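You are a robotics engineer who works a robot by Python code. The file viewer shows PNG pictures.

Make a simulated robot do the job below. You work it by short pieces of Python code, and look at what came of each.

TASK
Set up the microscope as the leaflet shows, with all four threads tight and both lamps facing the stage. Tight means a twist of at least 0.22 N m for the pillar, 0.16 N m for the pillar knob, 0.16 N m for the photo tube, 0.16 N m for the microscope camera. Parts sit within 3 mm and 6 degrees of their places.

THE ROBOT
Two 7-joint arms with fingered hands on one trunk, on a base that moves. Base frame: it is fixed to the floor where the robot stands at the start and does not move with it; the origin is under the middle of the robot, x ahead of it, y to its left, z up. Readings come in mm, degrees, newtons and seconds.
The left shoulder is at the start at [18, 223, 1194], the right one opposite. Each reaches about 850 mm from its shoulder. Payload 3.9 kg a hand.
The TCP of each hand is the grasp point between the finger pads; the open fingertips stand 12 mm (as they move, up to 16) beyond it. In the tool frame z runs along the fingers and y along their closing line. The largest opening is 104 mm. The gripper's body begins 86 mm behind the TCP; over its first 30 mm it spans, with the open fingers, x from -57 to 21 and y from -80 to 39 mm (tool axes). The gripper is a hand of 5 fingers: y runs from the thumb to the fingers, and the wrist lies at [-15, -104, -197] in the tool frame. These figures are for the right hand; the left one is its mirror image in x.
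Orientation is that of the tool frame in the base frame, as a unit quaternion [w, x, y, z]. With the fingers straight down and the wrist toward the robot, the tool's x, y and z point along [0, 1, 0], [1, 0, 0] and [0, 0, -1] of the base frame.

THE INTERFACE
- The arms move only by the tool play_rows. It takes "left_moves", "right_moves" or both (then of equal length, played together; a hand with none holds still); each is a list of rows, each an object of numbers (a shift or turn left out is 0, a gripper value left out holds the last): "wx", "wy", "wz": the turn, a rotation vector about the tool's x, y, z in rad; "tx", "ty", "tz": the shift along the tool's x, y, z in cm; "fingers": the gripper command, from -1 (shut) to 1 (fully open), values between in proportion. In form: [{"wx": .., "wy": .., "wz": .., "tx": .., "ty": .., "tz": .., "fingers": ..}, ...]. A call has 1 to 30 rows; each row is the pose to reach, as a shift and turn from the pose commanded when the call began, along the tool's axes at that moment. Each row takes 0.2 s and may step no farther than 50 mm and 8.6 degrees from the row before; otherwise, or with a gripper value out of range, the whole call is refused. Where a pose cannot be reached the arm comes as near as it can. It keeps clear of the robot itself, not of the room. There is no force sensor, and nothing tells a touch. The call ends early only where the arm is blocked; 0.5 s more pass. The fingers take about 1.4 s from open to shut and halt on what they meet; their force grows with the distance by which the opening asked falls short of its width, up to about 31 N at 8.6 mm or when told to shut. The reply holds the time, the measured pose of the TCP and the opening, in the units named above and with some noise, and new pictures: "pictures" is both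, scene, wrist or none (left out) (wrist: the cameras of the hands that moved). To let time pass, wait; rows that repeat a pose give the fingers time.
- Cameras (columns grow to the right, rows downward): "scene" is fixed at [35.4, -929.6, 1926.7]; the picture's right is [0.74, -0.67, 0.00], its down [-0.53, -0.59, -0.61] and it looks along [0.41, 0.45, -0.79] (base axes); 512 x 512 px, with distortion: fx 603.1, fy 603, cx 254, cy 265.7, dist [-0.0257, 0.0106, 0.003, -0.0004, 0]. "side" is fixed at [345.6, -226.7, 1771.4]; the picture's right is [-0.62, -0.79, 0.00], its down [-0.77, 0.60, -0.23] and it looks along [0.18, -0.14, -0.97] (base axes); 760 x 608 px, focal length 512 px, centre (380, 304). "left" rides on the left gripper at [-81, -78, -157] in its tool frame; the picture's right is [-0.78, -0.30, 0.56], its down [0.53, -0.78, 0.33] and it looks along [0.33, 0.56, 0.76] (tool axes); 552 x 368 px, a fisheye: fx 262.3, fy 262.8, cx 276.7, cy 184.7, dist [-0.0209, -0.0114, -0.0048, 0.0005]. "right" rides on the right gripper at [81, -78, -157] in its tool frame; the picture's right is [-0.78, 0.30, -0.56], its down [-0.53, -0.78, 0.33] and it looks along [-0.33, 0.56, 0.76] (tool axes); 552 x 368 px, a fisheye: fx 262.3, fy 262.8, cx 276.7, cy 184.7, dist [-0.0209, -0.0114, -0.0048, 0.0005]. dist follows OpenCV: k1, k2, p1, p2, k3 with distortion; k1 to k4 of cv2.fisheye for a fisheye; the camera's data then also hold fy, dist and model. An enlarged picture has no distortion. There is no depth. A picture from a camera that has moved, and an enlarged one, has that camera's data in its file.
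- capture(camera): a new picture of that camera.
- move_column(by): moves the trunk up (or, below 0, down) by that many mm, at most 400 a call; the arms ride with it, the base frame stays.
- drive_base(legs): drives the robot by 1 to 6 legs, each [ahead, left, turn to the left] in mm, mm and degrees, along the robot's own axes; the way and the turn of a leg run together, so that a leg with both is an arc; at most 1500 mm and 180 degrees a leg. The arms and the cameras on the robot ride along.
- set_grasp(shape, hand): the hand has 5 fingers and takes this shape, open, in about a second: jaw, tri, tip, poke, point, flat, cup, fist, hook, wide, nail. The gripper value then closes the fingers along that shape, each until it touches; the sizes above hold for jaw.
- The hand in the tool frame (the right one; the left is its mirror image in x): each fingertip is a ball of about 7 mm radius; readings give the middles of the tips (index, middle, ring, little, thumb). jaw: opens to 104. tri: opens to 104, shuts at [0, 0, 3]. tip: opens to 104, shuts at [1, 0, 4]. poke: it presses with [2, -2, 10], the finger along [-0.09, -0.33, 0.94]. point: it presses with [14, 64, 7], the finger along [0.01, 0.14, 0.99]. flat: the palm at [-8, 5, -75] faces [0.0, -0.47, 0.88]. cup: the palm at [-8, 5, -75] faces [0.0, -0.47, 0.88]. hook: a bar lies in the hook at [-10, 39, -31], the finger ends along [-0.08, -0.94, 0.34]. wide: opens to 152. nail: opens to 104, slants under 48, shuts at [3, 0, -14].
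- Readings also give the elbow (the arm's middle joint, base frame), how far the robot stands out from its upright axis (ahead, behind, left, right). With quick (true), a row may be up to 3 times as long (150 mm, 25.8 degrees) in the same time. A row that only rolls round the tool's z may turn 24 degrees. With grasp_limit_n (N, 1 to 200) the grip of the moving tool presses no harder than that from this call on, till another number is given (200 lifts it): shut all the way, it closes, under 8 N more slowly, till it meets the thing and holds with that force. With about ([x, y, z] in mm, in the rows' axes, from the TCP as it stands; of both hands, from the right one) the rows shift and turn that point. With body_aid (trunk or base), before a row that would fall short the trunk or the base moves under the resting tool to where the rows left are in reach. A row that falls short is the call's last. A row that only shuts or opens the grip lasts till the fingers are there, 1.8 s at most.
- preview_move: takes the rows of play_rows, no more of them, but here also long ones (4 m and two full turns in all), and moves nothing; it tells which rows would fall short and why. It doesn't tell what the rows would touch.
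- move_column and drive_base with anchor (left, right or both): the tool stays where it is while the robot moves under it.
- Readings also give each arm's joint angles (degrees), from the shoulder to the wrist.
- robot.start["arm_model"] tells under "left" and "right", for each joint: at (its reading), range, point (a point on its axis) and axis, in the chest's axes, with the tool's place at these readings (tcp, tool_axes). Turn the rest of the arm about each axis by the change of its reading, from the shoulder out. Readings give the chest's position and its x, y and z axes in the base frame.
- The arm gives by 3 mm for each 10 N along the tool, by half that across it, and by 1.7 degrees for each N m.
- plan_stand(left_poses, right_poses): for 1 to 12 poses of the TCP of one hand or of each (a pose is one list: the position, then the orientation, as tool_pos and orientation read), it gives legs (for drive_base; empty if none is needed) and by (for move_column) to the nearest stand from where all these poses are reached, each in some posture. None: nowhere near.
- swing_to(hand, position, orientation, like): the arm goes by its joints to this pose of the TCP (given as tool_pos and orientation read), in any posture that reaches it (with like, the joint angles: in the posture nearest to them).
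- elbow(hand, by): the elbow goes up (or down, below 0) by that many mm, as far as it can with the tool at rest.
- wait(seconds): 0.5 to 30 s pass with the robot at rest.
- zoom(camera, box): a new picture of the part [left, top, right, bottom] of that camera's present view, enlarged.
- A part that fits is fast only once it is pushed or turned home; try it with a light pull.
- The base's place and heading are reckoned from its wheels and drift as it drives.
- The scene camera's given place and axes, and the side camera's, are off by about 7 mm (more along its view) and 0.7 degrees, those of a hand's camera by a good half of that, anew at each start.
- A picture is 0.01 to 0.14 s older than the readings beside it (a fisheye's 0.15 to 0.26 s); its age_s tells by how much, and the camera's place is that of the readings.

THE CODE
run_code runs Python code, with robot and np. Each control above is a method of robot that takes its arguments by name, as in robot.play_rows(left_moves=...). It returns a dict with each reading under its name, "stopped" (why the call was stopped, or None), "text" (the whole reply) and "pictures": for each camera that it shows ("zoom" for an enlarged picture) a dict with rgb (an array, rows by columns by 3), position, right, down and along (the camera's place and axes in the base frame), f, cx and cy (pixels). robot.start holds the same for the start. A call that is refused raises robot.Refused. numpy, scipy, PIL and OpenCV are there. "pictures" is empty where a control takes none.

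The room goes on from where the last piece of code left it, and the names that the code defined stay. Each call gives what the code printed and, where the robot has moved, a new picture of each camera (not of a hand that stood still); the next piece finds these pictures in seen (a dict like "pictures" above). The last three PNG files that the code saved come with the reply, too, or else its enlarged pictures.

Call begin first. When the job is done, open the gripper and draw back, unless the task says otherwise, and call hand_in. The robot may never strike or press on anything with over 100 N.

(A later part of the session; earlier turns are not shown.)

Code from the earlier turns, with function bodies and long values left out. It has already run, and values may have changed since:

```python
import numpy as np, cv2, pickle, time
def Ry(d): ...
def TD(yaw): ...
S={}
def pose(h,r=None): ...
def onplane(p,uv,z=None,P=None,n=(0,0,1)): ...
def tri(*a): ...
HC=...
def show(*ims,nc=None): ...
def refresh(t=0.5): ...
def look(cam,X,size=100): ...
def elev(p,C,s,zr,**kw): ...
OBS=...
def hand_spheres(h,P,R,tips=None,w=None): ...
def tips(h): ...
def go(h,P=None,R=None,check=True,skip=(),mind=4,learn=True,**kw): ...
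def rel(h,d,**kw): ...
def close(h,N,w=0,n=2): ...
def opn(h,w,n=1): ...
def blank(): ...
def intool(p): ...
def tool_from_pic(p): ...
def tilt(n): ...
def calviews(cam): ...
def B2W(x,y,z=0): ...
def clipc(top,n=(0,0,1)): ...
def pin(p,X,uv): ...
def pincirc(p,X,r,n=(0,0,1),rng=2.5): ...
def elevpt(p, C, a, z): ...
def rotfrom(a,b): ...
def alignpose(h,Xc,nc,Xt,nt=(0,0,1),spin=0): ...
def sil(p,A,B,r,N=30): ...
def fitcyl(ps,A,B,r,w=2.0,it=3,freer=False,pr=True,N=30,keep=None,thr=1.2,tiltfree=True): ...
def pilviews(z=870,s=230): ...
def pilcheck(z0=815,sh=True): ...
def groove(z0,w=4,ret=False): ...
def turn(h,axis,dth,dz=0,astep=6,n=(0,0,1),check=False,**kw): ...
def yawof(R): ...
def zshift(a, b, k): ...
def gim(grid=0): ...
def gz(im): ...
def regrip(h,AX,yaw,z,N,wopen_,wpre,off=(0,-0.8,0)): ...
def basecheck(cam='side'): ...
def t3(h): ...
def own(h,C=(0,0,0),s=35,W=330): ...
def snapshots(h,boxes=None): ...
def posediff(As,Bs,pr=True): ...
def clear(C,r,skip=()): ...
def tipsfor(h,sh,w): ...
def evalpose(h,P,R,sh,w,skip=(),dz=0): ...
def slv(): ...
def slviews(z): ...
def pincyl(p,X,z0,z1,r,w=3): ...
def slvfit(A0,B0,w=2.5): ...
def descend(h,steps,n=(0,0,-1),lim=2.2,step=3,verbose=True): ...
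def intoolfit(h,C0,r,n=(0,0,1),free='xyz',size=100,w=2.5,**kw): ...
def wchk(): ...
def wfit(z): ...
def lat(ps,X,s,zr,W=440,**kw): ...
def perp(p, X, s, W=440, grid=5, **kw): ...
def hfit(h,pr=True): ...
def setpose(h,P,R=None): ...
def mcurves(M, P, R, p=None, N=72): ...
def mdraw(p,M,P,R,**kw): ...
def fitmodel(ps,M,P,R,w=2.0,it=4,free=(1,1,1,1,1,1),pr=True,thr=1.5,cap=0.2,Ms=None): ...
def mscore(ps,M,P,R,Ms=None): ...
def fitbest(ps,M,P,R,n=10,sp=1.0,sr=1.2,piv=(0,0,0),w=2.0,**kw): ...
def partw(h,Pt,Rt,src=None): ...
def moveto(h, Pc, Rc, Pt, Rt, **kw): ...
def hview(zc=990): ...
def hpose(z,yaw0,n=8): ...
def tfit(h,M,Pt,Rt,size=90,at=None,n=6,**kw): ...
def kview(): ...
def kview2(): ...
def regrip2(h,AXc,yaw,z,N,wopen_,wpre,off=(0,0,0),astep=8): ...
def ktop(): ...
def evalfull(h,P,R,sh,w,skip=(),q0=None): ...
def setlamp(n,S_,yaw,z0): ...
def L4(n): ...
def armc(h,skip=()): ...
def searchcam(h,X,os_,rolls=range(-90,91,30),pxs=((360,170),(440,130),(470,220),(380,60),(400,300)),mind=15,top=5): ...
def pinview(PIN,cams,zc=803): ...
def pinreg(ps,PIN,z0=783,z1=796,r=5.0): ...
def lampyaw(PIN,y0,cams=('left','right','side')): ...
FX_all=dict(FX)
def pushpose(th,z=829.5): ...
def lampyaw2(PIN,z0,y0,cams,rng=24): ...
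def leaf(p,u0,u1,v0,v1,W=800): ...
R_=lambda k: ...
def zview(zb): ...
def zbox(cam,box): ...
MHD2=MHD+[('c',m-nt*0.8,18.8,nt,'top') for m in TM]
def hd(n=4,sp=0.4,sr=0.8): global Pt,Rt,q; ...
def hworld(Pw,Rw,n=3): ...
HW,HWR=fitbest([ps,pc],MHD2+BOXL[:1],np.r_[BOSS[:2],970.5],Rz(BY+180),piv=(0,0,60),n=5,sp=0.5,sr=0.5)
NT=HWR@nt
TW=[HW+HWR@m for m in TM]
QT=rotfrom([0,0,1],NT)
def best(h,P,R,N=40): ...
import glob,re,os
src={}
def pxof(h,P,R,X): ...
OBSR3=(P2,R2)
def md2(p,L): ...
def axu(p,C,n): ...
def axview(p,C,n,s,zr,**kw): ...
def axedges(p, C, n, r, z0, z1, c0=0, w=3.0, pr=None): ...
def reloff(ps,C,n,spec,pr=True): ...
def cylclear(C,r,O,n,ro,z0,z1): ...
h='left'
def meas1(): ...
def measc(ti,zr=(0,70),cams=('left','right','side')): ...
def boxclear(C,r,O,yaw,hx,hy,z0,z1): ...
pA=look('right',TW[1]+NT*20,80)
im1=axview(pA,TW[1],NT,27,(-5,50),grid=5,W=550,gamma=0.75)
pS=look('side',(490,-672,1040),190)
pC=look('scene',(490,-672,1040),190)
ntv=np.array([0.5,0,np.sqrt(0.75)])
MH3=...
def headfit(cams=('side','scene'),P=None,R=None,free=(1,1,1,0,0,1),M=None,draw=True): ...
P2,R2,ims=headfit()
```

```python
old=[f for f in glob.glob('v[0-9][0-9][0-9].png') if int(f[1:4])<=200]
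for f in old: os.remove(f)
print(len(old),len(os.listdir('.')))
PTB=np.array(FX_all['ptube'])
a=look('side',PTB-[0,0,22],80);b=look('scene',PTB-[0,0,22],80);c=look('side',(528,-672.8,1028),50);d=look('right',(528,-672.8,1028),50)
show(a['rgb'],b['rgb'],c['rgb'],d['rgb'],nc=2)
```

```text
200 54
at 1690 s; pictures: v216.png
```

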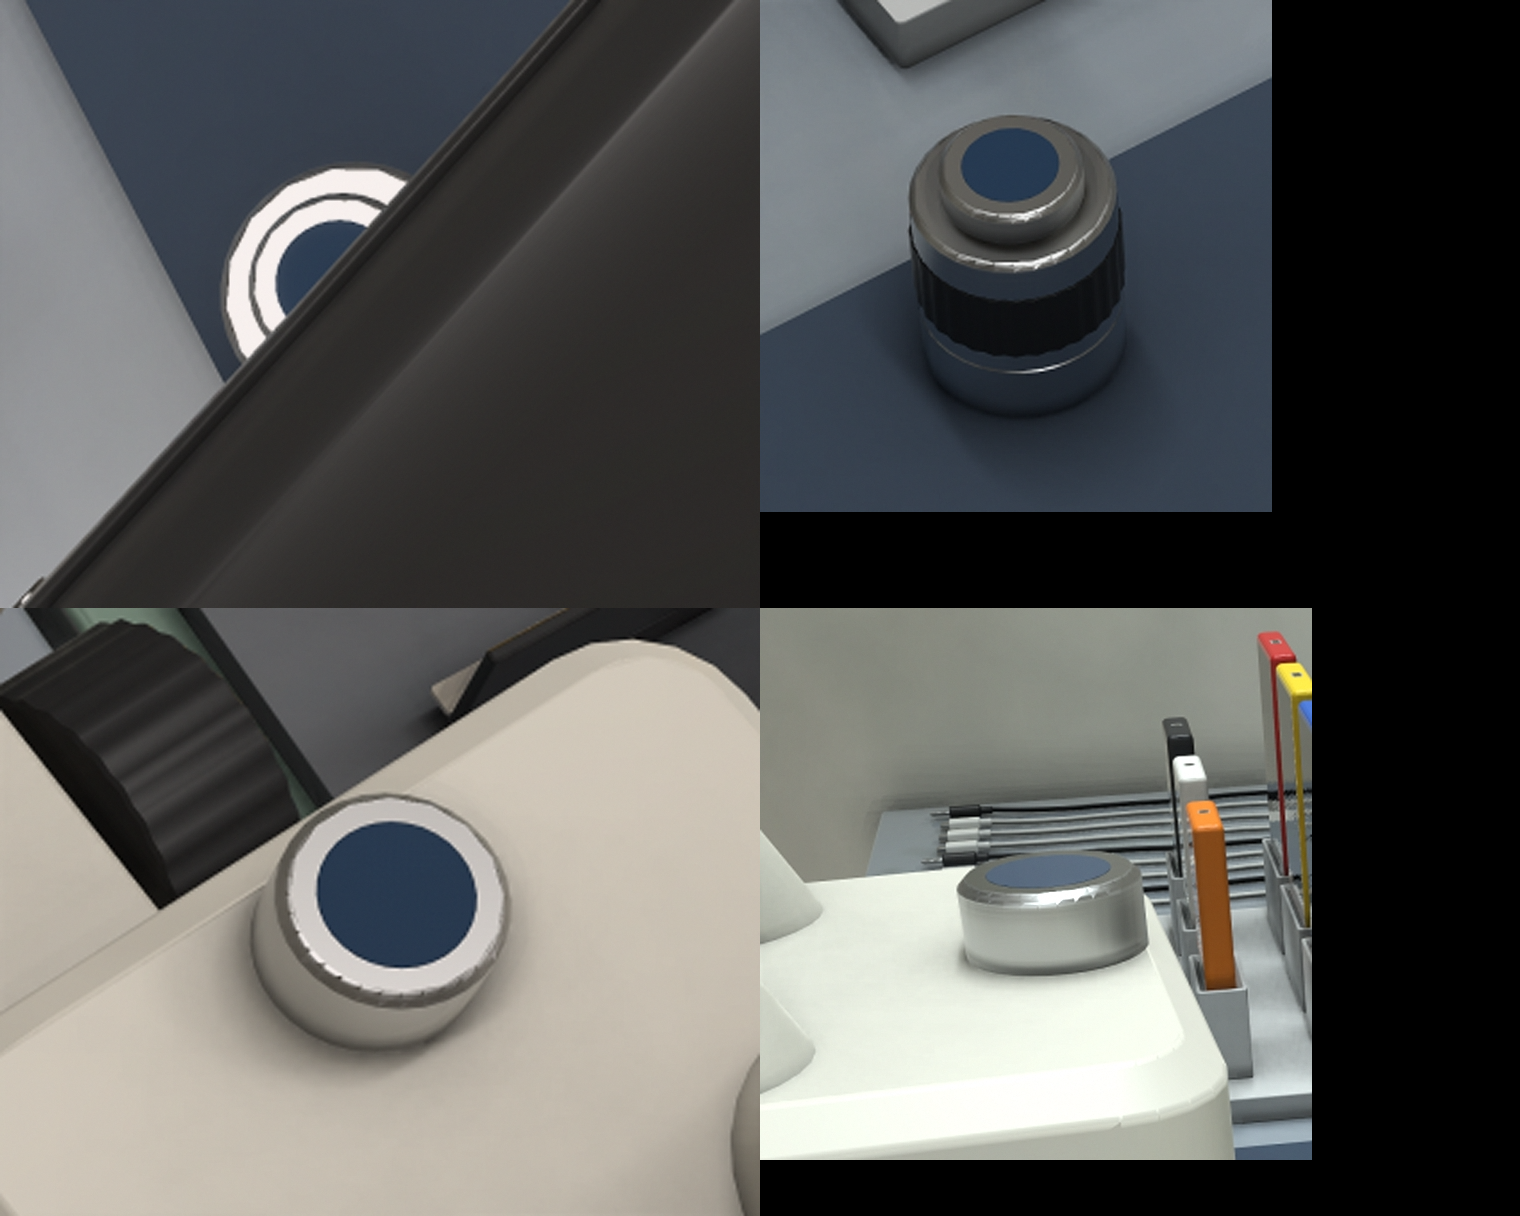

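```python
HW,HWR=P2,R2
PORT=HW+HWR@np.array([-26,0,60.3]);print(PORT)
def eyeclear(C,r):
    return round(float(min(cylclear(C,r,TW[i],NT,21,-45,37).min() for i in (0,1))),1)
for hh,yaws in (('left',range(-200,61,20)),('right',range(-60,221,20))):
  for z in (1050,1090):
    o=[]
    for yaw in yaws:
        P=np.array([PORT[0],PORT[1],z]);e=evalfull(hh,P,TD(yaw),'tri',44,skip=tuple(OBS));C,r=hand_spheres(hh,P,TD(yaw),tipsfor(hh,'tri',44))
        o.append((yaw,e[1],eyeclear(C,r)))
    print(hh,z,o)
for yaw in (-120,-90,-60,-40,-20,0,30):print(yaw,evalfull('left',(PTB[0],PTB[1],791),TD(yaw),'tri',48,skip=('ptube',)))
show(elev(b,PTB,24,(735,830),grid=5,W=950,gamma=0.7),elev(d,PORT,24,(1010,1045),grid=5,W=600))
```

```text
[ 527.75 -672.94 1031.17]
left 1050 [(-200, None, 4.2), (-180, None, 5.2), (-160, None, 5.2), (-140, None, 6.6), (-120, 1, 12.4), (-100, 9, 19.2), (-80, 12, 23.3), (-60, 12, 15.6), (-40, 9, 11.0), (-20, 4, 10.9), (0, None, 14.3), (20, None, 10.1), (40, None, 12.7), (60, None, 18.8)]
left 1090 [(-200, None, 25.1), (-180, None, 24.9), (-160, None, 25.2), (-140, None, 26.7), (-120, None, 32.2), (-100, 9, 39.3), (-80, 12, 43.3), (-60, 12, 35.5), (-40, 9, 30.5), (-20, 4, 29.0), (0, None, 31.1), (20, None, 29.1), (40, None, 32.3), (60, None, 38.8)]
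right 1050 [(-60, 2, 15.6), (-40, 9, 11.0), (-20, 11, 10.9), (0, 12, 14.3), (20, 15, 10.1), (40, 22, 12.7), (60, 30, 18.8), (80, 38, 24.0), (100, 30, 15.8), (120, 17, 9.7), (140, 6, 4.1), (160, 2, 4.2), (180, 4, 5.0), (200, 3, 5.1), (220, 1, 6.9)]
right 1090 [(-60, 2, 35.5), (-40, 6, 30.5), (-20, 13, 29.0), (0, 14, 31.1), (20, 18, 29.1), (40, 24, 32.3), (60, 31, 38.8), (80, 36, 44.1), (100, 26, 35.8), (120, 23, 29.7), (140, 2, 24.8), (160, 1, 25.1), (180, 2, 24.8), (200, 6, 25.2), (220, None, 26.6)]
-120 ([(-13.4, 'phones2'), (-10.0, 'phones1')], 28, [69, 37, -84, 48, 116, -87, -115], (11.4, 'phones2'))
-90 ([(-11.0, 'phones1'), (-3.5, 'phones2')], 47, [64, 48, -80, 65, 117, -66, -87], (13.6, 'phones3'))
-60 ([(-21.5, 'phones1'), (15.2, 'table')], 57, [62, 57, -83, 81, 107, -43, -52], (35.8, 'phones3'))
-40 ([(-23.1, 'phones1'), (15.2, 'table')], 53, [65, 60, -89, 91, 84, -32, -12], (43.1, 'phones1'))
-20 ([(-16.1, 'phones1'), (15.2, 'table')], 46, [64, 61, -90, 98, 51, -35, 34], (55.4, 'phones1'))
0 ([(-8.8, 'phones1'), (15.2, 'table')], 42, [62, 59, -87, 102, 34, -50, 65], (73.7, 'phones1'))
30 ([(-6.9, 'phones1'), (15.2, 'table')], 42, [64, 52, -90, 102, 29, -73, 96], (101.2, 'phones1'))
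at 1690 s; pictures: v217.png
```

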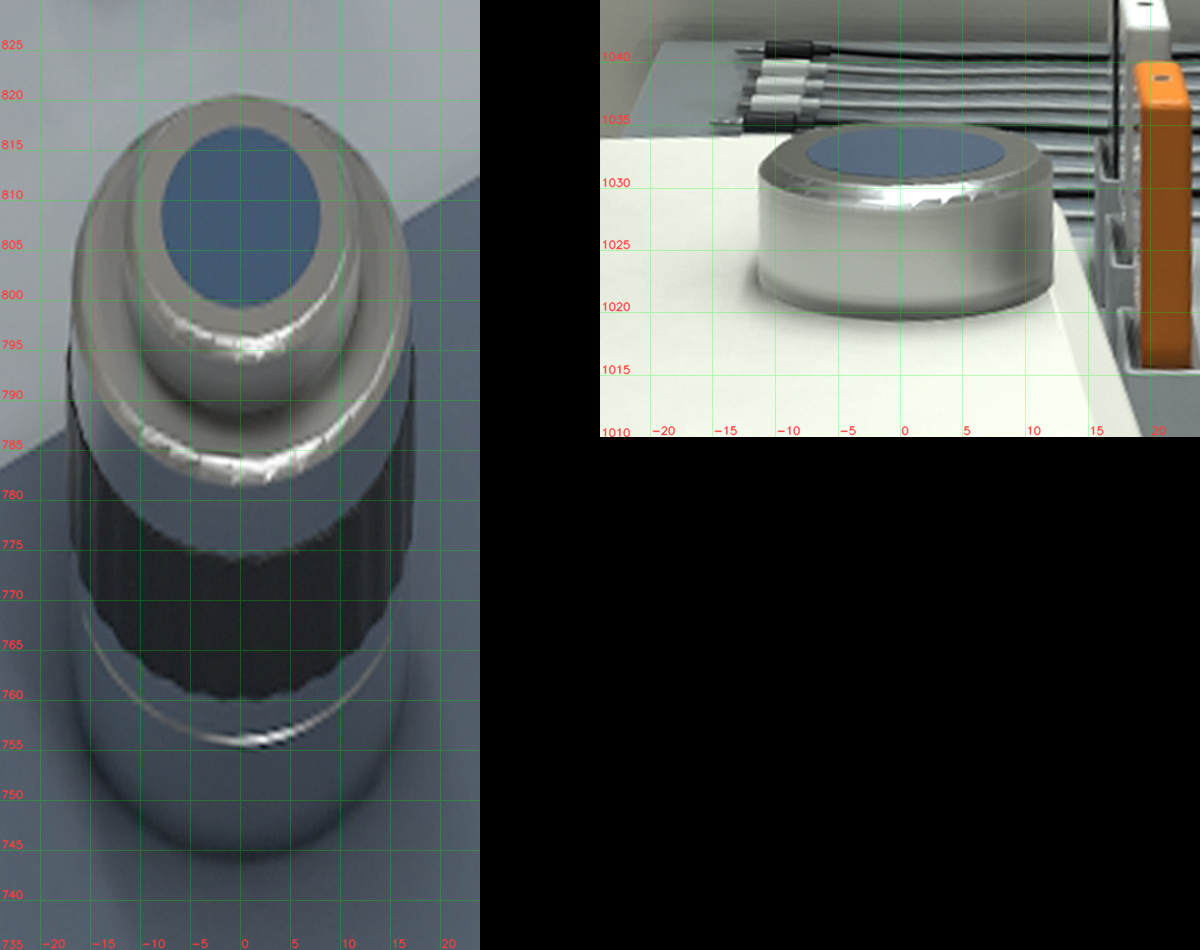

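```python
h='left'
go(h,(560,-300,1050),TD(0),step=25)
go(h,(600,-200,960),TD(20),step=25)
refresh(0.6)
a=zbox('side',[100,250,290,402]);b=zbox('scene',[160,130,270,260]);c=look('left',(650,-60,830),260)
show(a['rgb'],b['rgb'],c['rgb'],nc=2)
```

```text
left P [ 559.7 -299.1 1050.7] err [-0.3  0.9  0.7] rot [0.24 0.08 0.08] w 47.8 q [106  42 -95 124  65 -83  84]
left P [ 601.9 -202.5  961.1] err [ 1.9 -2.5  1.1] rot [ 0.32  0.06 -0.05] w 47.8 q [  98   50 -103  118   52  -82   93]
at 1695 s; pictures: scene, left, side, v218.png
```

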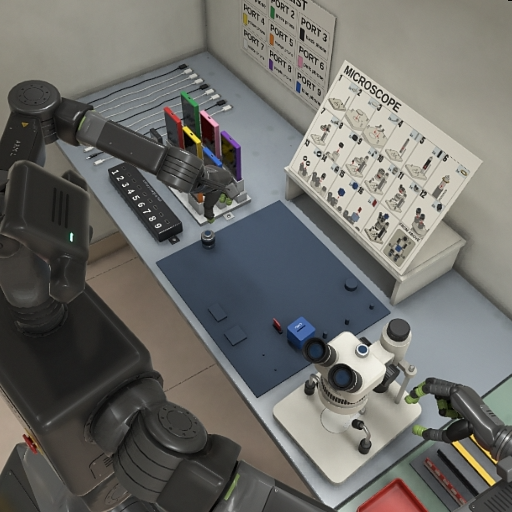

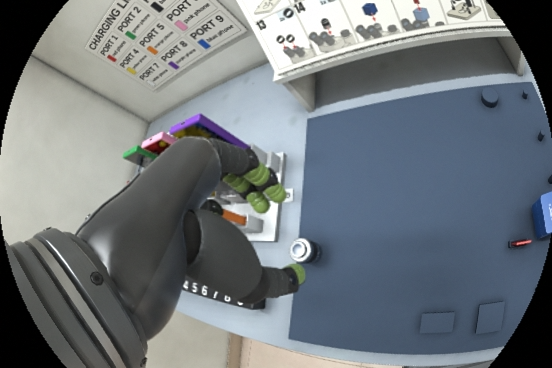

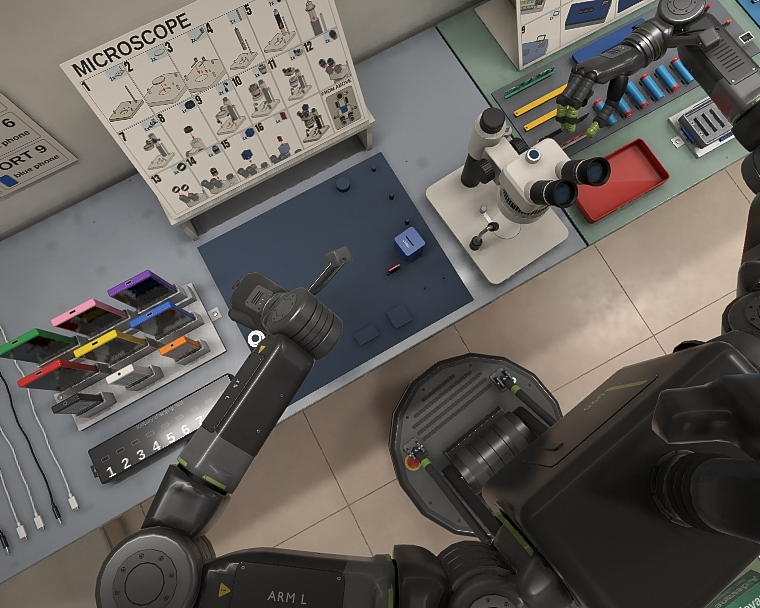

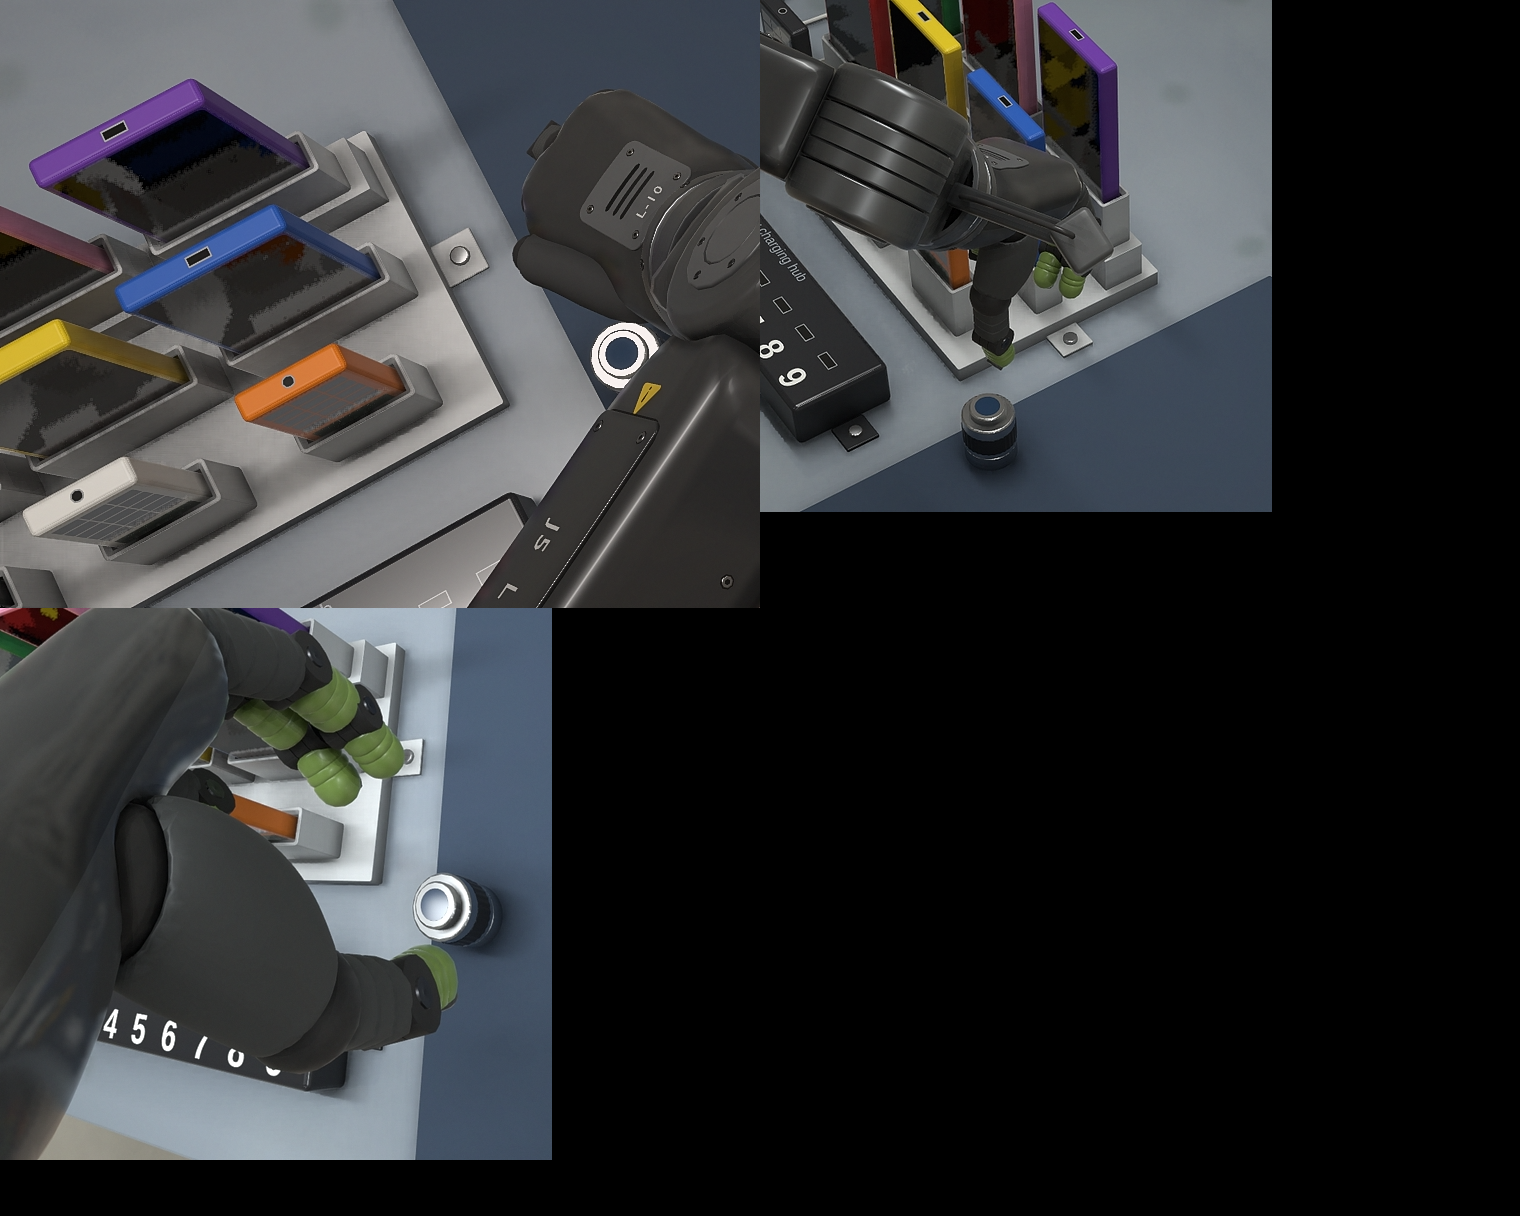

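```python
print('purple',tri((a,(195,85)),(b,(1108-760,62))),'blue',tri((a,(277,212)),(b,(1037-760,137))))
print('orange base corner',tri((a,(428,388)),(c,(303,812-608))), 'rack corner',tri((a,(503,405)),(b,(960-760,368))))
print('orange base on plane',onplane(a,(403,388),800),onplane(a,(310,440),800))
for z in (850,860,870,880):print(z,onplane(a,(340,350),z).round(),onplane(a,(243,408),z).round())
print('hub corner',tri((a,(513,497)),(b,(888-760,366))))
```

```text
purple (array([777.3 , -70.89, 957.57]), [0.039429263601221426, 0.03942926360123851]) blue (array([726.32, -61.18, 920.62]), [0.6832630598902727, 0.6832630598902689])
orange base corner (array([667.51, -51.91, 816.6 ]), [9.666490688016696, 9.666490688016712]) rack corner (array([643.33, -67.92, 771.67]), [1.2016490463221026, 1.2016490463219371])
orange base on plane [670.08 -38.8  800.  ] [676.38   9.93 800.  ]
850 [686. -35. 850.] [691.  14. 850.]
860 [682. -37. 860.] [687.  11. 860.]
870 [679. -40. 870.] [683.   9. 870.]
880 [675. -42. 880.] [680.   6. 880.]
hub corner (array([598.26, -50.63, 792.84]), [1.8405043286962897, 1.8405043286963425])
at 1695 s; pictures: none, as the robot has not moved
```

```python
OBS_ph={k:OBS.pop(k) for k in ('phones1','phones2')}
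OBS.update(orange=(675,-17,34,764,890),blue=(729,-25,44,764,923),purple=(780,-35,46,764,960),rack=(700,-10,80,764,775),hub=(575,-20,45,764,795))
for yaw in (-30,-15,0,15):print(yaw,evalfull('left',(PTB[0],PTB[1],791),TD(yaw),'tri',48,skip=('ptube',)))
MPT=[('c',(0,0,44.6),7.9,(0,0,1),'face'),('s',(0,0,17),(0,0,29),17.45),('c',(0,0,30),17.3,(0,0,1),'front'),('c',(0,0,16),17.4,(0,0,1),'front'),('c',(0,0,11.5),17,(0,0,1),'front')]
go(h,(PTB[0],PTB[1],850),TD(-10),step=18)
pl=look('left',PTB-[0,0,22],90);psn=look('scene',PTB-[0,0,22],80)
Pe,Re=fitbest([pl,psn],MPT,np.array([PTB[0],PTB[1],764.3]),np.eye(3),free=(1,1,1,0,0,0))
show(mdraw(pl,MPT,Pe,Re),mdraw(psn,MPT,Pe,Re))
```

```text
-30 ([(15.2, 'table'), (38.6, 'orange')], 49, [66, 61, -91, 95, 67, -31, 13], (81.1, 'phones3'))
-15 ([(15.2, 'table'), (39.3, 'orange')], 45, [64, 61, -89, 99, 46, -39, 43], (106.0, 'phones3'))
0 ([(15.2, 'table'), (38.3, 'rack')], 42, [62, 59, -87, 102, 34, -50, 65], (129.5, 'phones3'))
15 ([(15.2, 'table'), (32.6, 'rack')], 41, [61, 55, -87, 103, 29, -62, 81], (150.3, 'phones3'))
left P [ 616.4 -132.   851.3] err [-1.   -0.07  1.3 ] rot [-0.13  0.34 -0.07] w 47.8 q [  89   63 -111  106   49  -41   56]
scores [1270, 1269, 1268, 1267, 1266, 1266]
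model [ 618.15 -130.67  762.19] tilt [0. 0.] yaw 0.00 med 0.13 N 415 in 332
at 1698 s; pictures: scene, left, side, v219.png
```

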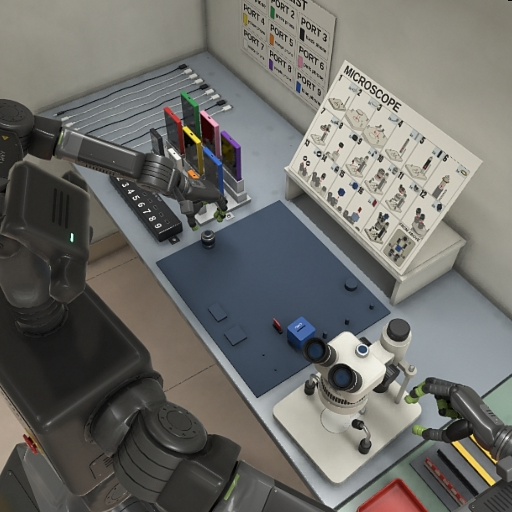

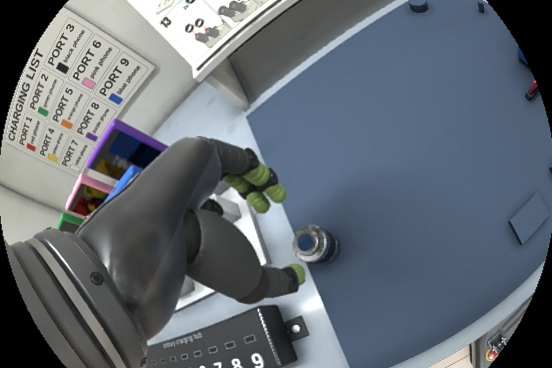

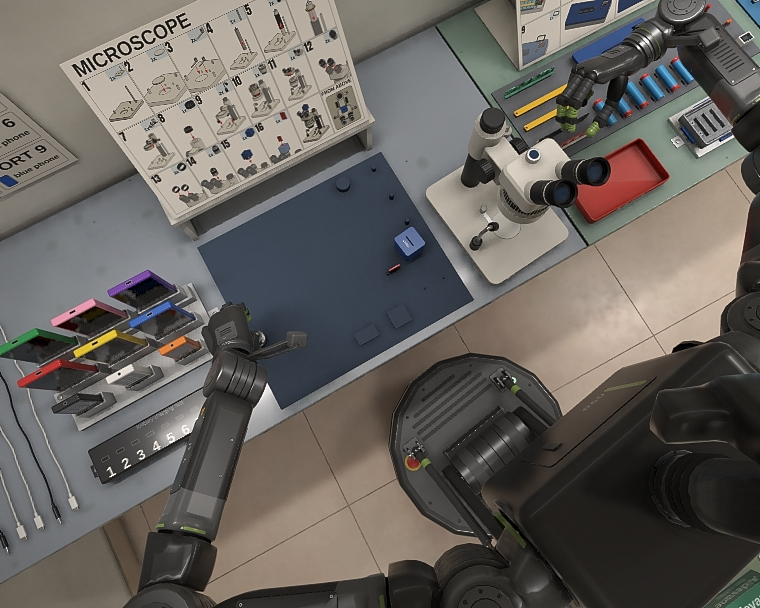

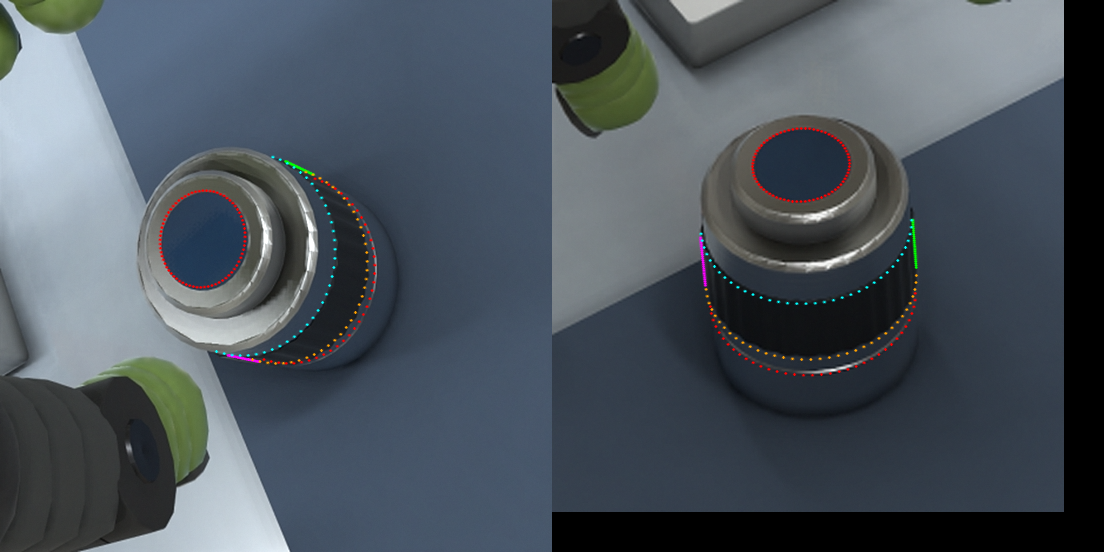

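```python
MPT=[('c',(0,0,44.0),7.9,(0,0,1),'face'),('s',(0,0,17),(0,0,29),17.45),('c',(0,0,30),17.3,(0,0,1),'front'),('c',(0,0,16),17.4,(0,0,1),'front'),('c',(0,0,11.8),17,(0,0,1),'front')]
Pe=np.array([617.8,-131.2,763.7])
go(h,Pe+[0,0,55],TD(-10),skip=('ptube',),step=10)
go(h,Pe+[0,0,27.5],TD(-10),skip=('ptube',),step=8)
P,R=pose(h);Rt0=R.T
Pt,Rt,q=tfit(h,MPT,np.array([0,0,27.5]),Rt0,size=80,at=(0,0,25),free=(1,1,0,0,0,0))
psn=look('scene',Pe+[0,0,25],90)
show(mdraw(q,MPT,Pt,Rt),psn['rgb'])
```

```text
left P [ 617.8 -132.4  819.2] err [ 0.  -1.2  0.5] rot [-0.13  0.34  0.18] w 47.8 q [  84   60 -111  103   44  -38   59]
left P [ 617.6 -132.3  790.9] err [-0.2 -1.1 -0.3] rot [-0.19 -0.31 -0.14] w 47.8 q [  79   59 -110  100   38  -35   63]
scores [708, 707, 707, 707, 705, 705]
model [ 0.13  0.45 27.5 ] tilt [ 0.13 -0.34] yaw 79.86 med 0.09 N 229 in 215
at 1701 s; pictures: scene, left, side, v220.png
```

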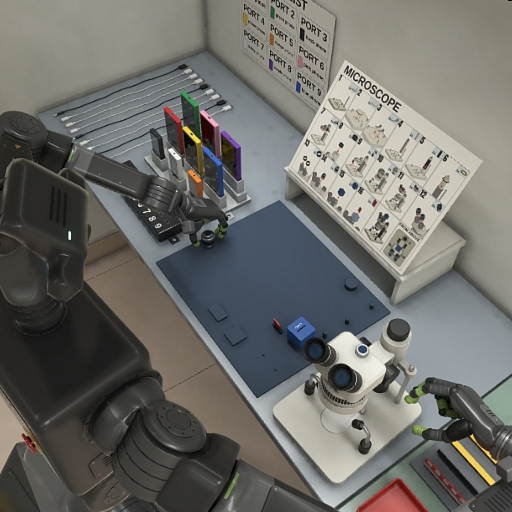

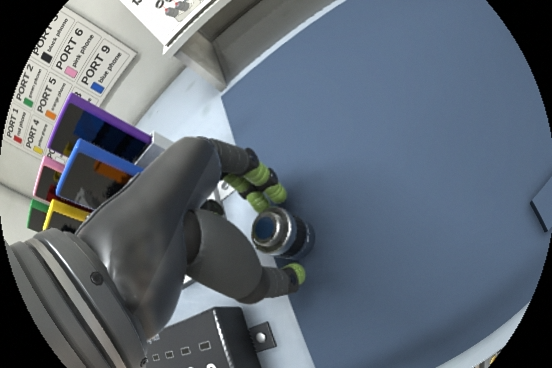

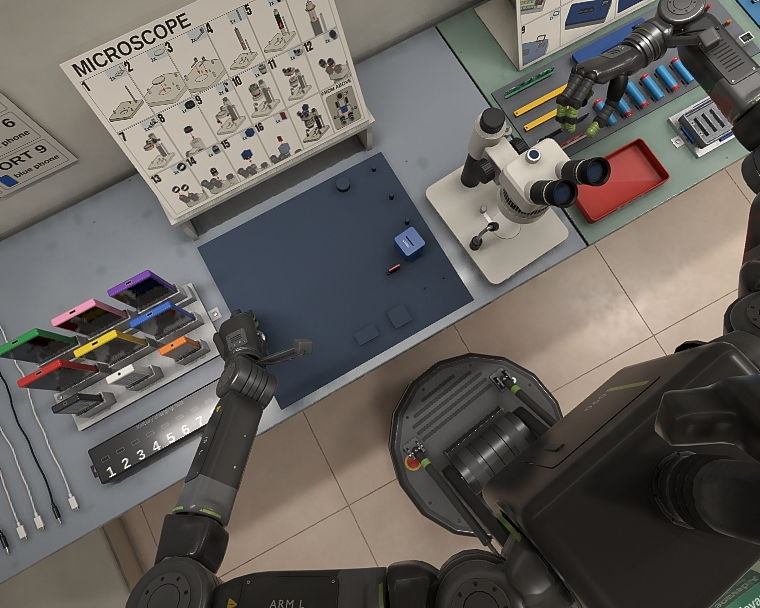

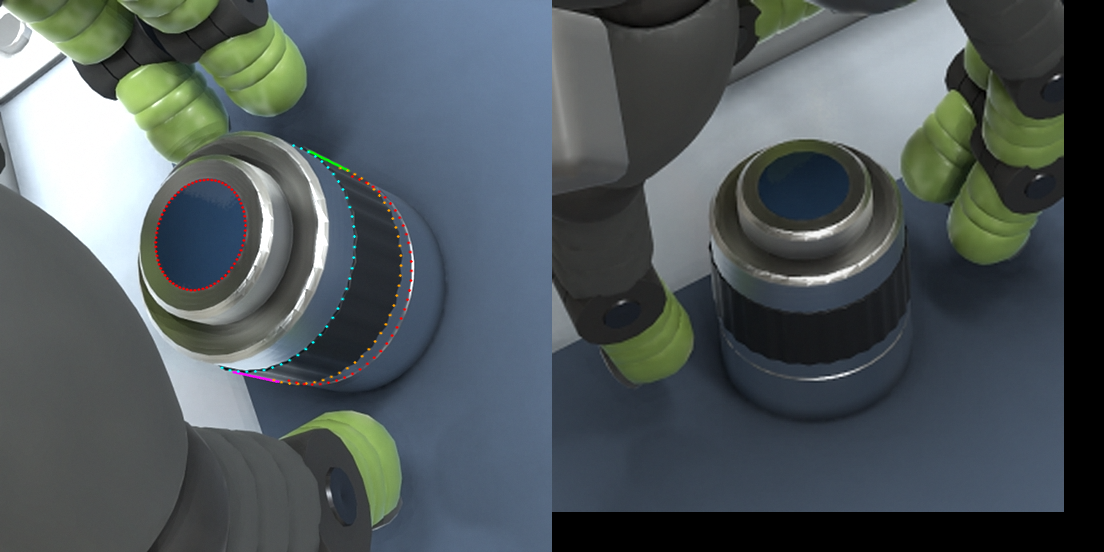

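```python
opn(h,40);close(h,12)
rel(h,(0,0,12),step=6);rel(h,(0,-10,70),step=14);OBS.pop('ptube')
refresh(0.6);tips(h)
Pt2,Rt2,q2=tfit(h,MPT,Pt,Rt,size=80,at=(0,0,25),free=(1,1,0,1,1,0))
Pt,Rt=Pt2,Rt2
assert S['r']['left_gripper_width']>24
R2=OBSR3[1];P2=np.array((520,-950,1060))-R2@HC['right'][0]
print(evalfull('right',P2,R2,'tri',36,q0=S['r']['right_joint angles']),pxof('right',P2,R2,PORT))
go('right',P2,R2,mind=15);OBSR5=(P2,R2)
go(h,(590,-300,1050),TD(-25),step=20)
go(h,(545,-520,1150),TD(-40),step=20)
go(h,(PORT[0],PORT[1],1140),TD(-40),step=18)
RI=TD(-40)
go(h,PORT+[0,0,14]-RI@np.array([Pt[0],Pt[1],27.5]),RI,step=10,skip=('port',))
armc(h)
refresh(0.8)
EZ=np.array([0,0,1.])
def measp(C,zr=(-15,60),cams=('left','right','side','scene'),s=25,zo=(-40,70),at=15):
    ps={c:look(c,C+[0,0,at],100) for c in cams}
    for c,p in ps.items():print(c,axu(p,C,EZ).round(2))
    k=1600/len(cams)/(2*s);k=min(k,10)
    show(*[axview(p,C,EZ,s,zr if c=='right' else zo,grid=5,k=k,gamma=0.8) for c,p in ps.items()],nc=len(cams));return ps
ps=measp(PORT)
```

```text
left width 39.9 tips [[-9.7, 27.1, 4.5], [9.5, 27.1, 3.9], [24.6, -6.5, -56.1], [36.3, -9.0, -62.7], [-0.6, -27.9, 2.1]]
left width 27.9 tips [[-8.6, 20.1, 3.9], [8.5, 19.2, 2.5], [24.9, -5.8, -64.8], [36.8, -6.7, -69.3], [-0.4, -22.0, 3.2]]
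left P [ 617.5 -132.   803.7] err [-0.3 -0.8  0.5] rot [0.09 0.07 0.02] w 27.9 q [  80   60 -110  102   40  -37   61]
left P [ 617.6 -141.2  874.3] err [-0.2  0.   1.1] rot [ 0.07 -0.09  0.02] w 27.1 q [  90   62 -110  108   50  -44   56]
left width 27.1 tips [[-8.6, 20.1, 3.9], [9.9, 19.4, 3.1], [26.2, -4.2, -65.8], [37.3, -4.2, -71.0], [-0.4, -22.0, 3.2]]
scores [697, 697, 697, 695, 514, 507]
model [ 0.67  1.19 27.5 ] tilt [0.89 0.08] yaw 79.86 med 0.07 N 213 in 203
([(43.6, 'fknobR'), (55.3, 'eyelet')], 11, [64, 55, -72, 36, 153, -104, -68], (123.4, 'ep0')) [205.  80.]
right P [ 558.  -808.4  934.8] err [ 0.45 -0.41  0.17] rot [ 0.15 -0.1   0.04] w 35.8 q [  56   53  -50   38  138 -106  -63]
left P [ 589.4 -300.3 1052.3] err [-0.6 -0.3  2.3] rot [ 0.03 -0.25  0.09] w 26.0 q [ 110   47 -100  116   74  -62   51]
left P [ 545.3 -520.  1149.9] err [ 0.3  0.  -0.1] rot [-0.1   0.21  0.16] w 26.3 q [117  13 -89  98  87 -68  51]
left P [ 527.7 -673.4 1138.8] err [-0.05 -0.46 -1.2 ] rot [0.01 0.26 0.16] w 26.4 q [117 -13 -90  74  87 -67  53]
left P [ 526.5 -672.9 1071.5] err [ 0.09 -0.21 -1.17] rot [ 0.3  -0.11 -0.31] w 26.7 q [110 -13 -93  79  78 -64  59]
arm clear [(126.3, 'ep1'), (142.0, 'ep0')]
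left [ 0.12 -0.99  0.  ]
right [ 1.   -0.01  0.  ]
side [-0.93 -0.37  0.  ]
scene [ 0.47 -0.88  0.  ]
at 1720 s; pictures: scene, right, left, side, v221.png
```

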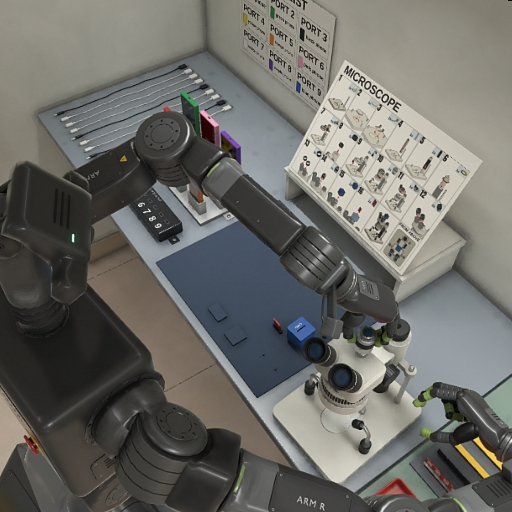

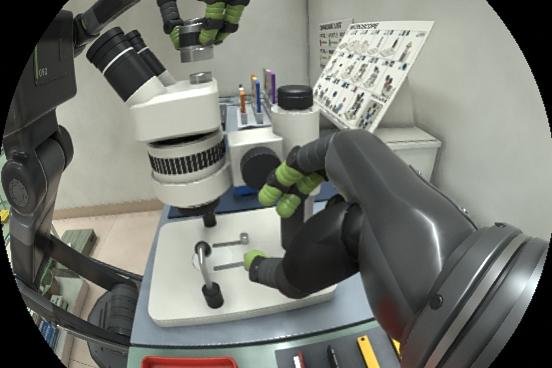

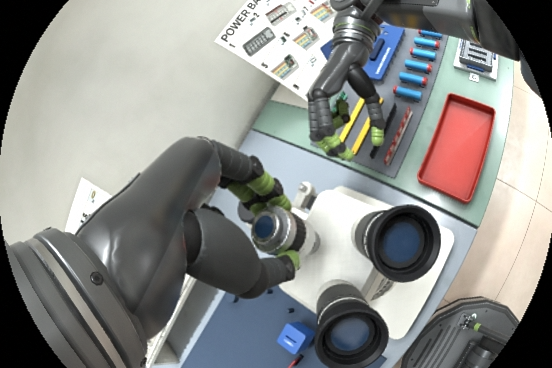

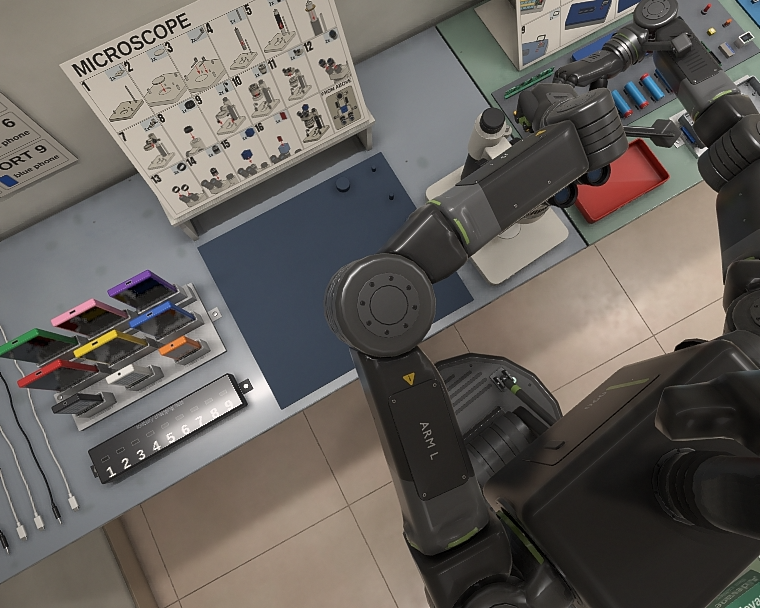

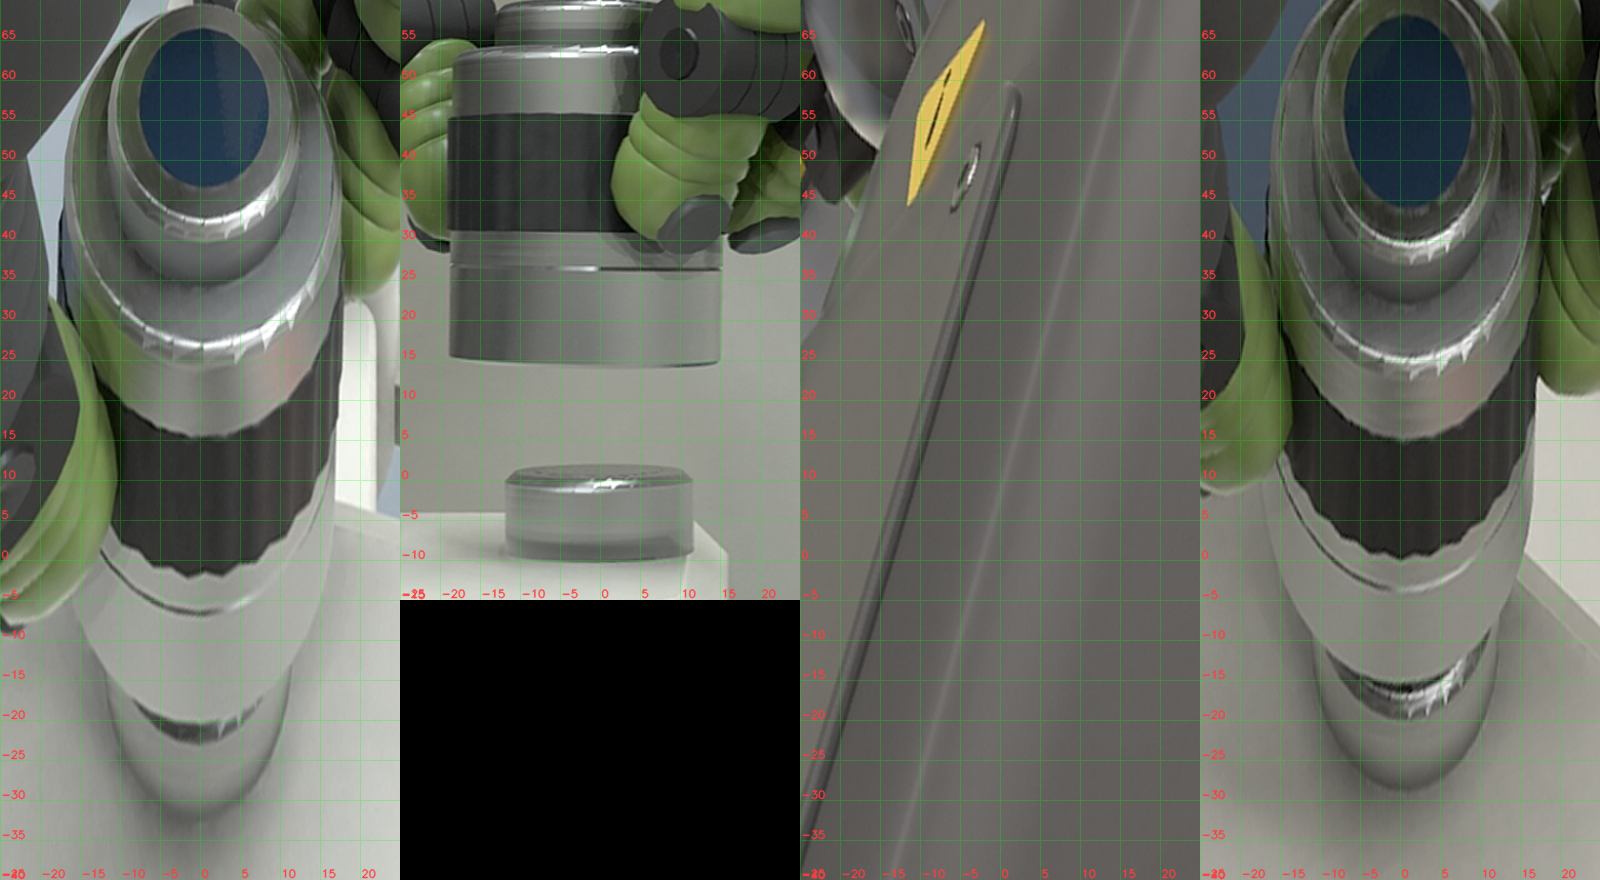

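```python
Pc=PORT+np.array([-1.65,-0.75,14.3])
moveto(h,Pc,Ry(0.9),PORT+[0,0,3.5],np.eye(3),step=4)
refresh(0.8)
ps=measp(PORT,cams=('left','right','scene'),zr=(-15,50),zo=(-40,60))
axedges(ps['right'],PORT,EZ,11.75,-7,-1.5,pr='port R',w=2);axedges(ps['right'],PORT,EZ,17,5,19,pr='tube R',w=2)
```

```text
left P [ 527.8 -672.4 1061.1] err [ 0.16 -0.46 -0.78] rot [ 0.13 -0.18 -0.2 ] w 26.3 q [106 -13 -92  80  72 -66  60]
left [ 0.1 -1.   0. ]
right [ 1.   -0.01  0.  ]
scene [ 0.47 -0.88  0.  ]
port R centre -0.15 r 11.71 (exp 11.76) slopes -0.5 -1.5 edges -11.86 11.56 sc 1.8 1.7 u [ 1.   -0.01  0.  ]
tube R centre -0.45 r 16.98 (exp 17.03) slopes 0.0 0.0 edges -17.43 16.53 sc 2.1 1.8 u [ 1.   -0.01  0.  ]
at 1722 s; pictures: scene, left, side, v222.png
```

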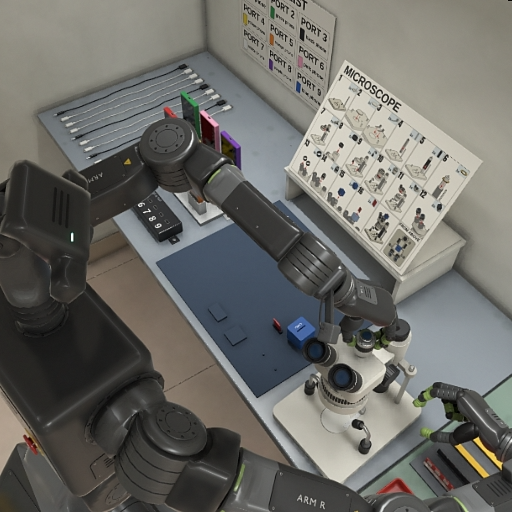

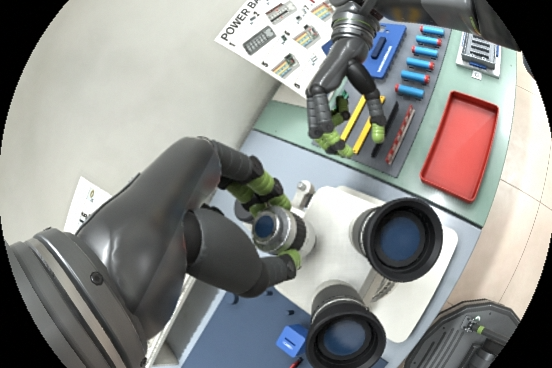

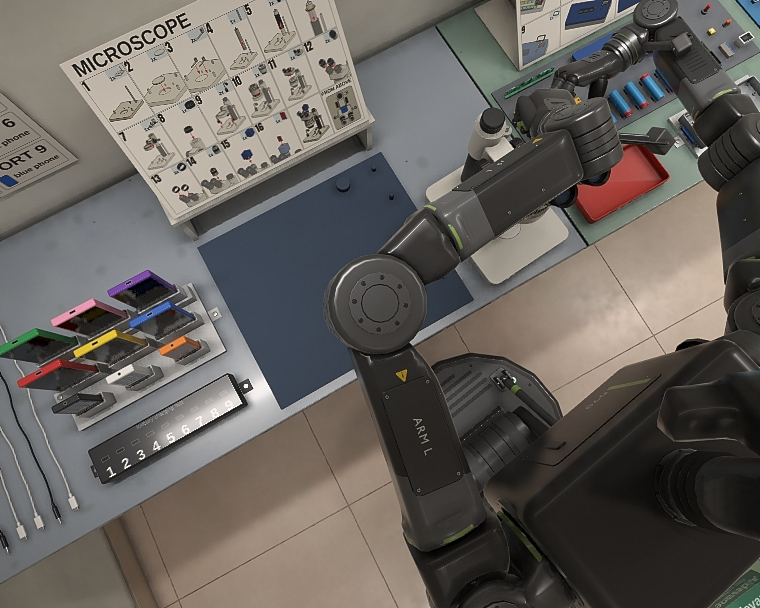

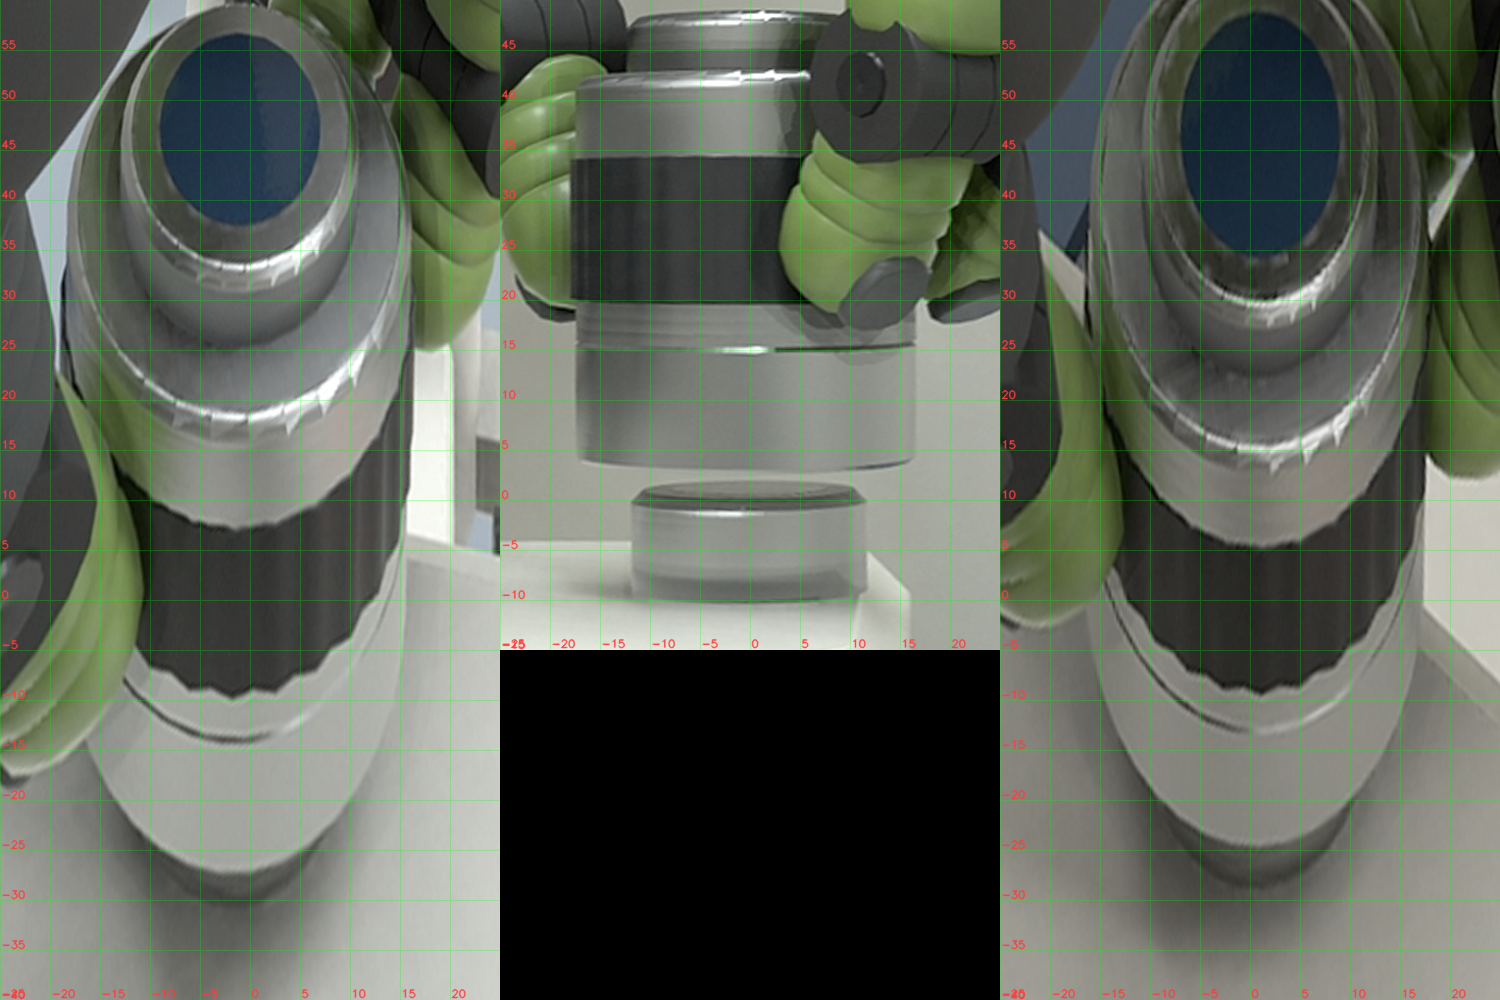

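```python
rel(h,(0.3,0.4,0),step=3,verbose=False)
ok=descend(h,[2.5,2,1.5,1.5],lim=1.8)
refresh(0.6);tips(h)
def prof(C=None,zr=(-15,50),s=25,k=10,at=15,size=100):
    C=PORT if C is None else C;p=look('right',C+[0,0,at],size);return p,axview(p,C,EZ,s,zr,grid=5,k=k,gamma=0.8)
p,im=prof();show(im)
```

```text
z 1058.4 lag -1.0 side [-0.4  0.   0. ] rot [ 0.1 -0.2 -0.3] w 26.3
z 1056.5 lag -0.9 side [ 1.1 -0.5  0. ] rot [ 0.1 -0.2 -0.3] w 26.3
z 1055.1 lag -0.8 side [-0.5 -1.   0. ] rot [ 0.1 -0.2 -0.4] w 26.3
z 1054.9 lag 0.5 side [-0.6 -1.   0. ] rot [ 0.2 -0.3 -0.2] w 26.3
left width 26.6 tips [[-8.3, 19.9, 3.9], [9.6, 19.2, 4.4], [26.2, -4.2, -65.8], [37.3, -4.2, -71.0], [-1.1, -22.1, 3.7]]
at 1725 s; pictures: scene, left, side, v223.png
```

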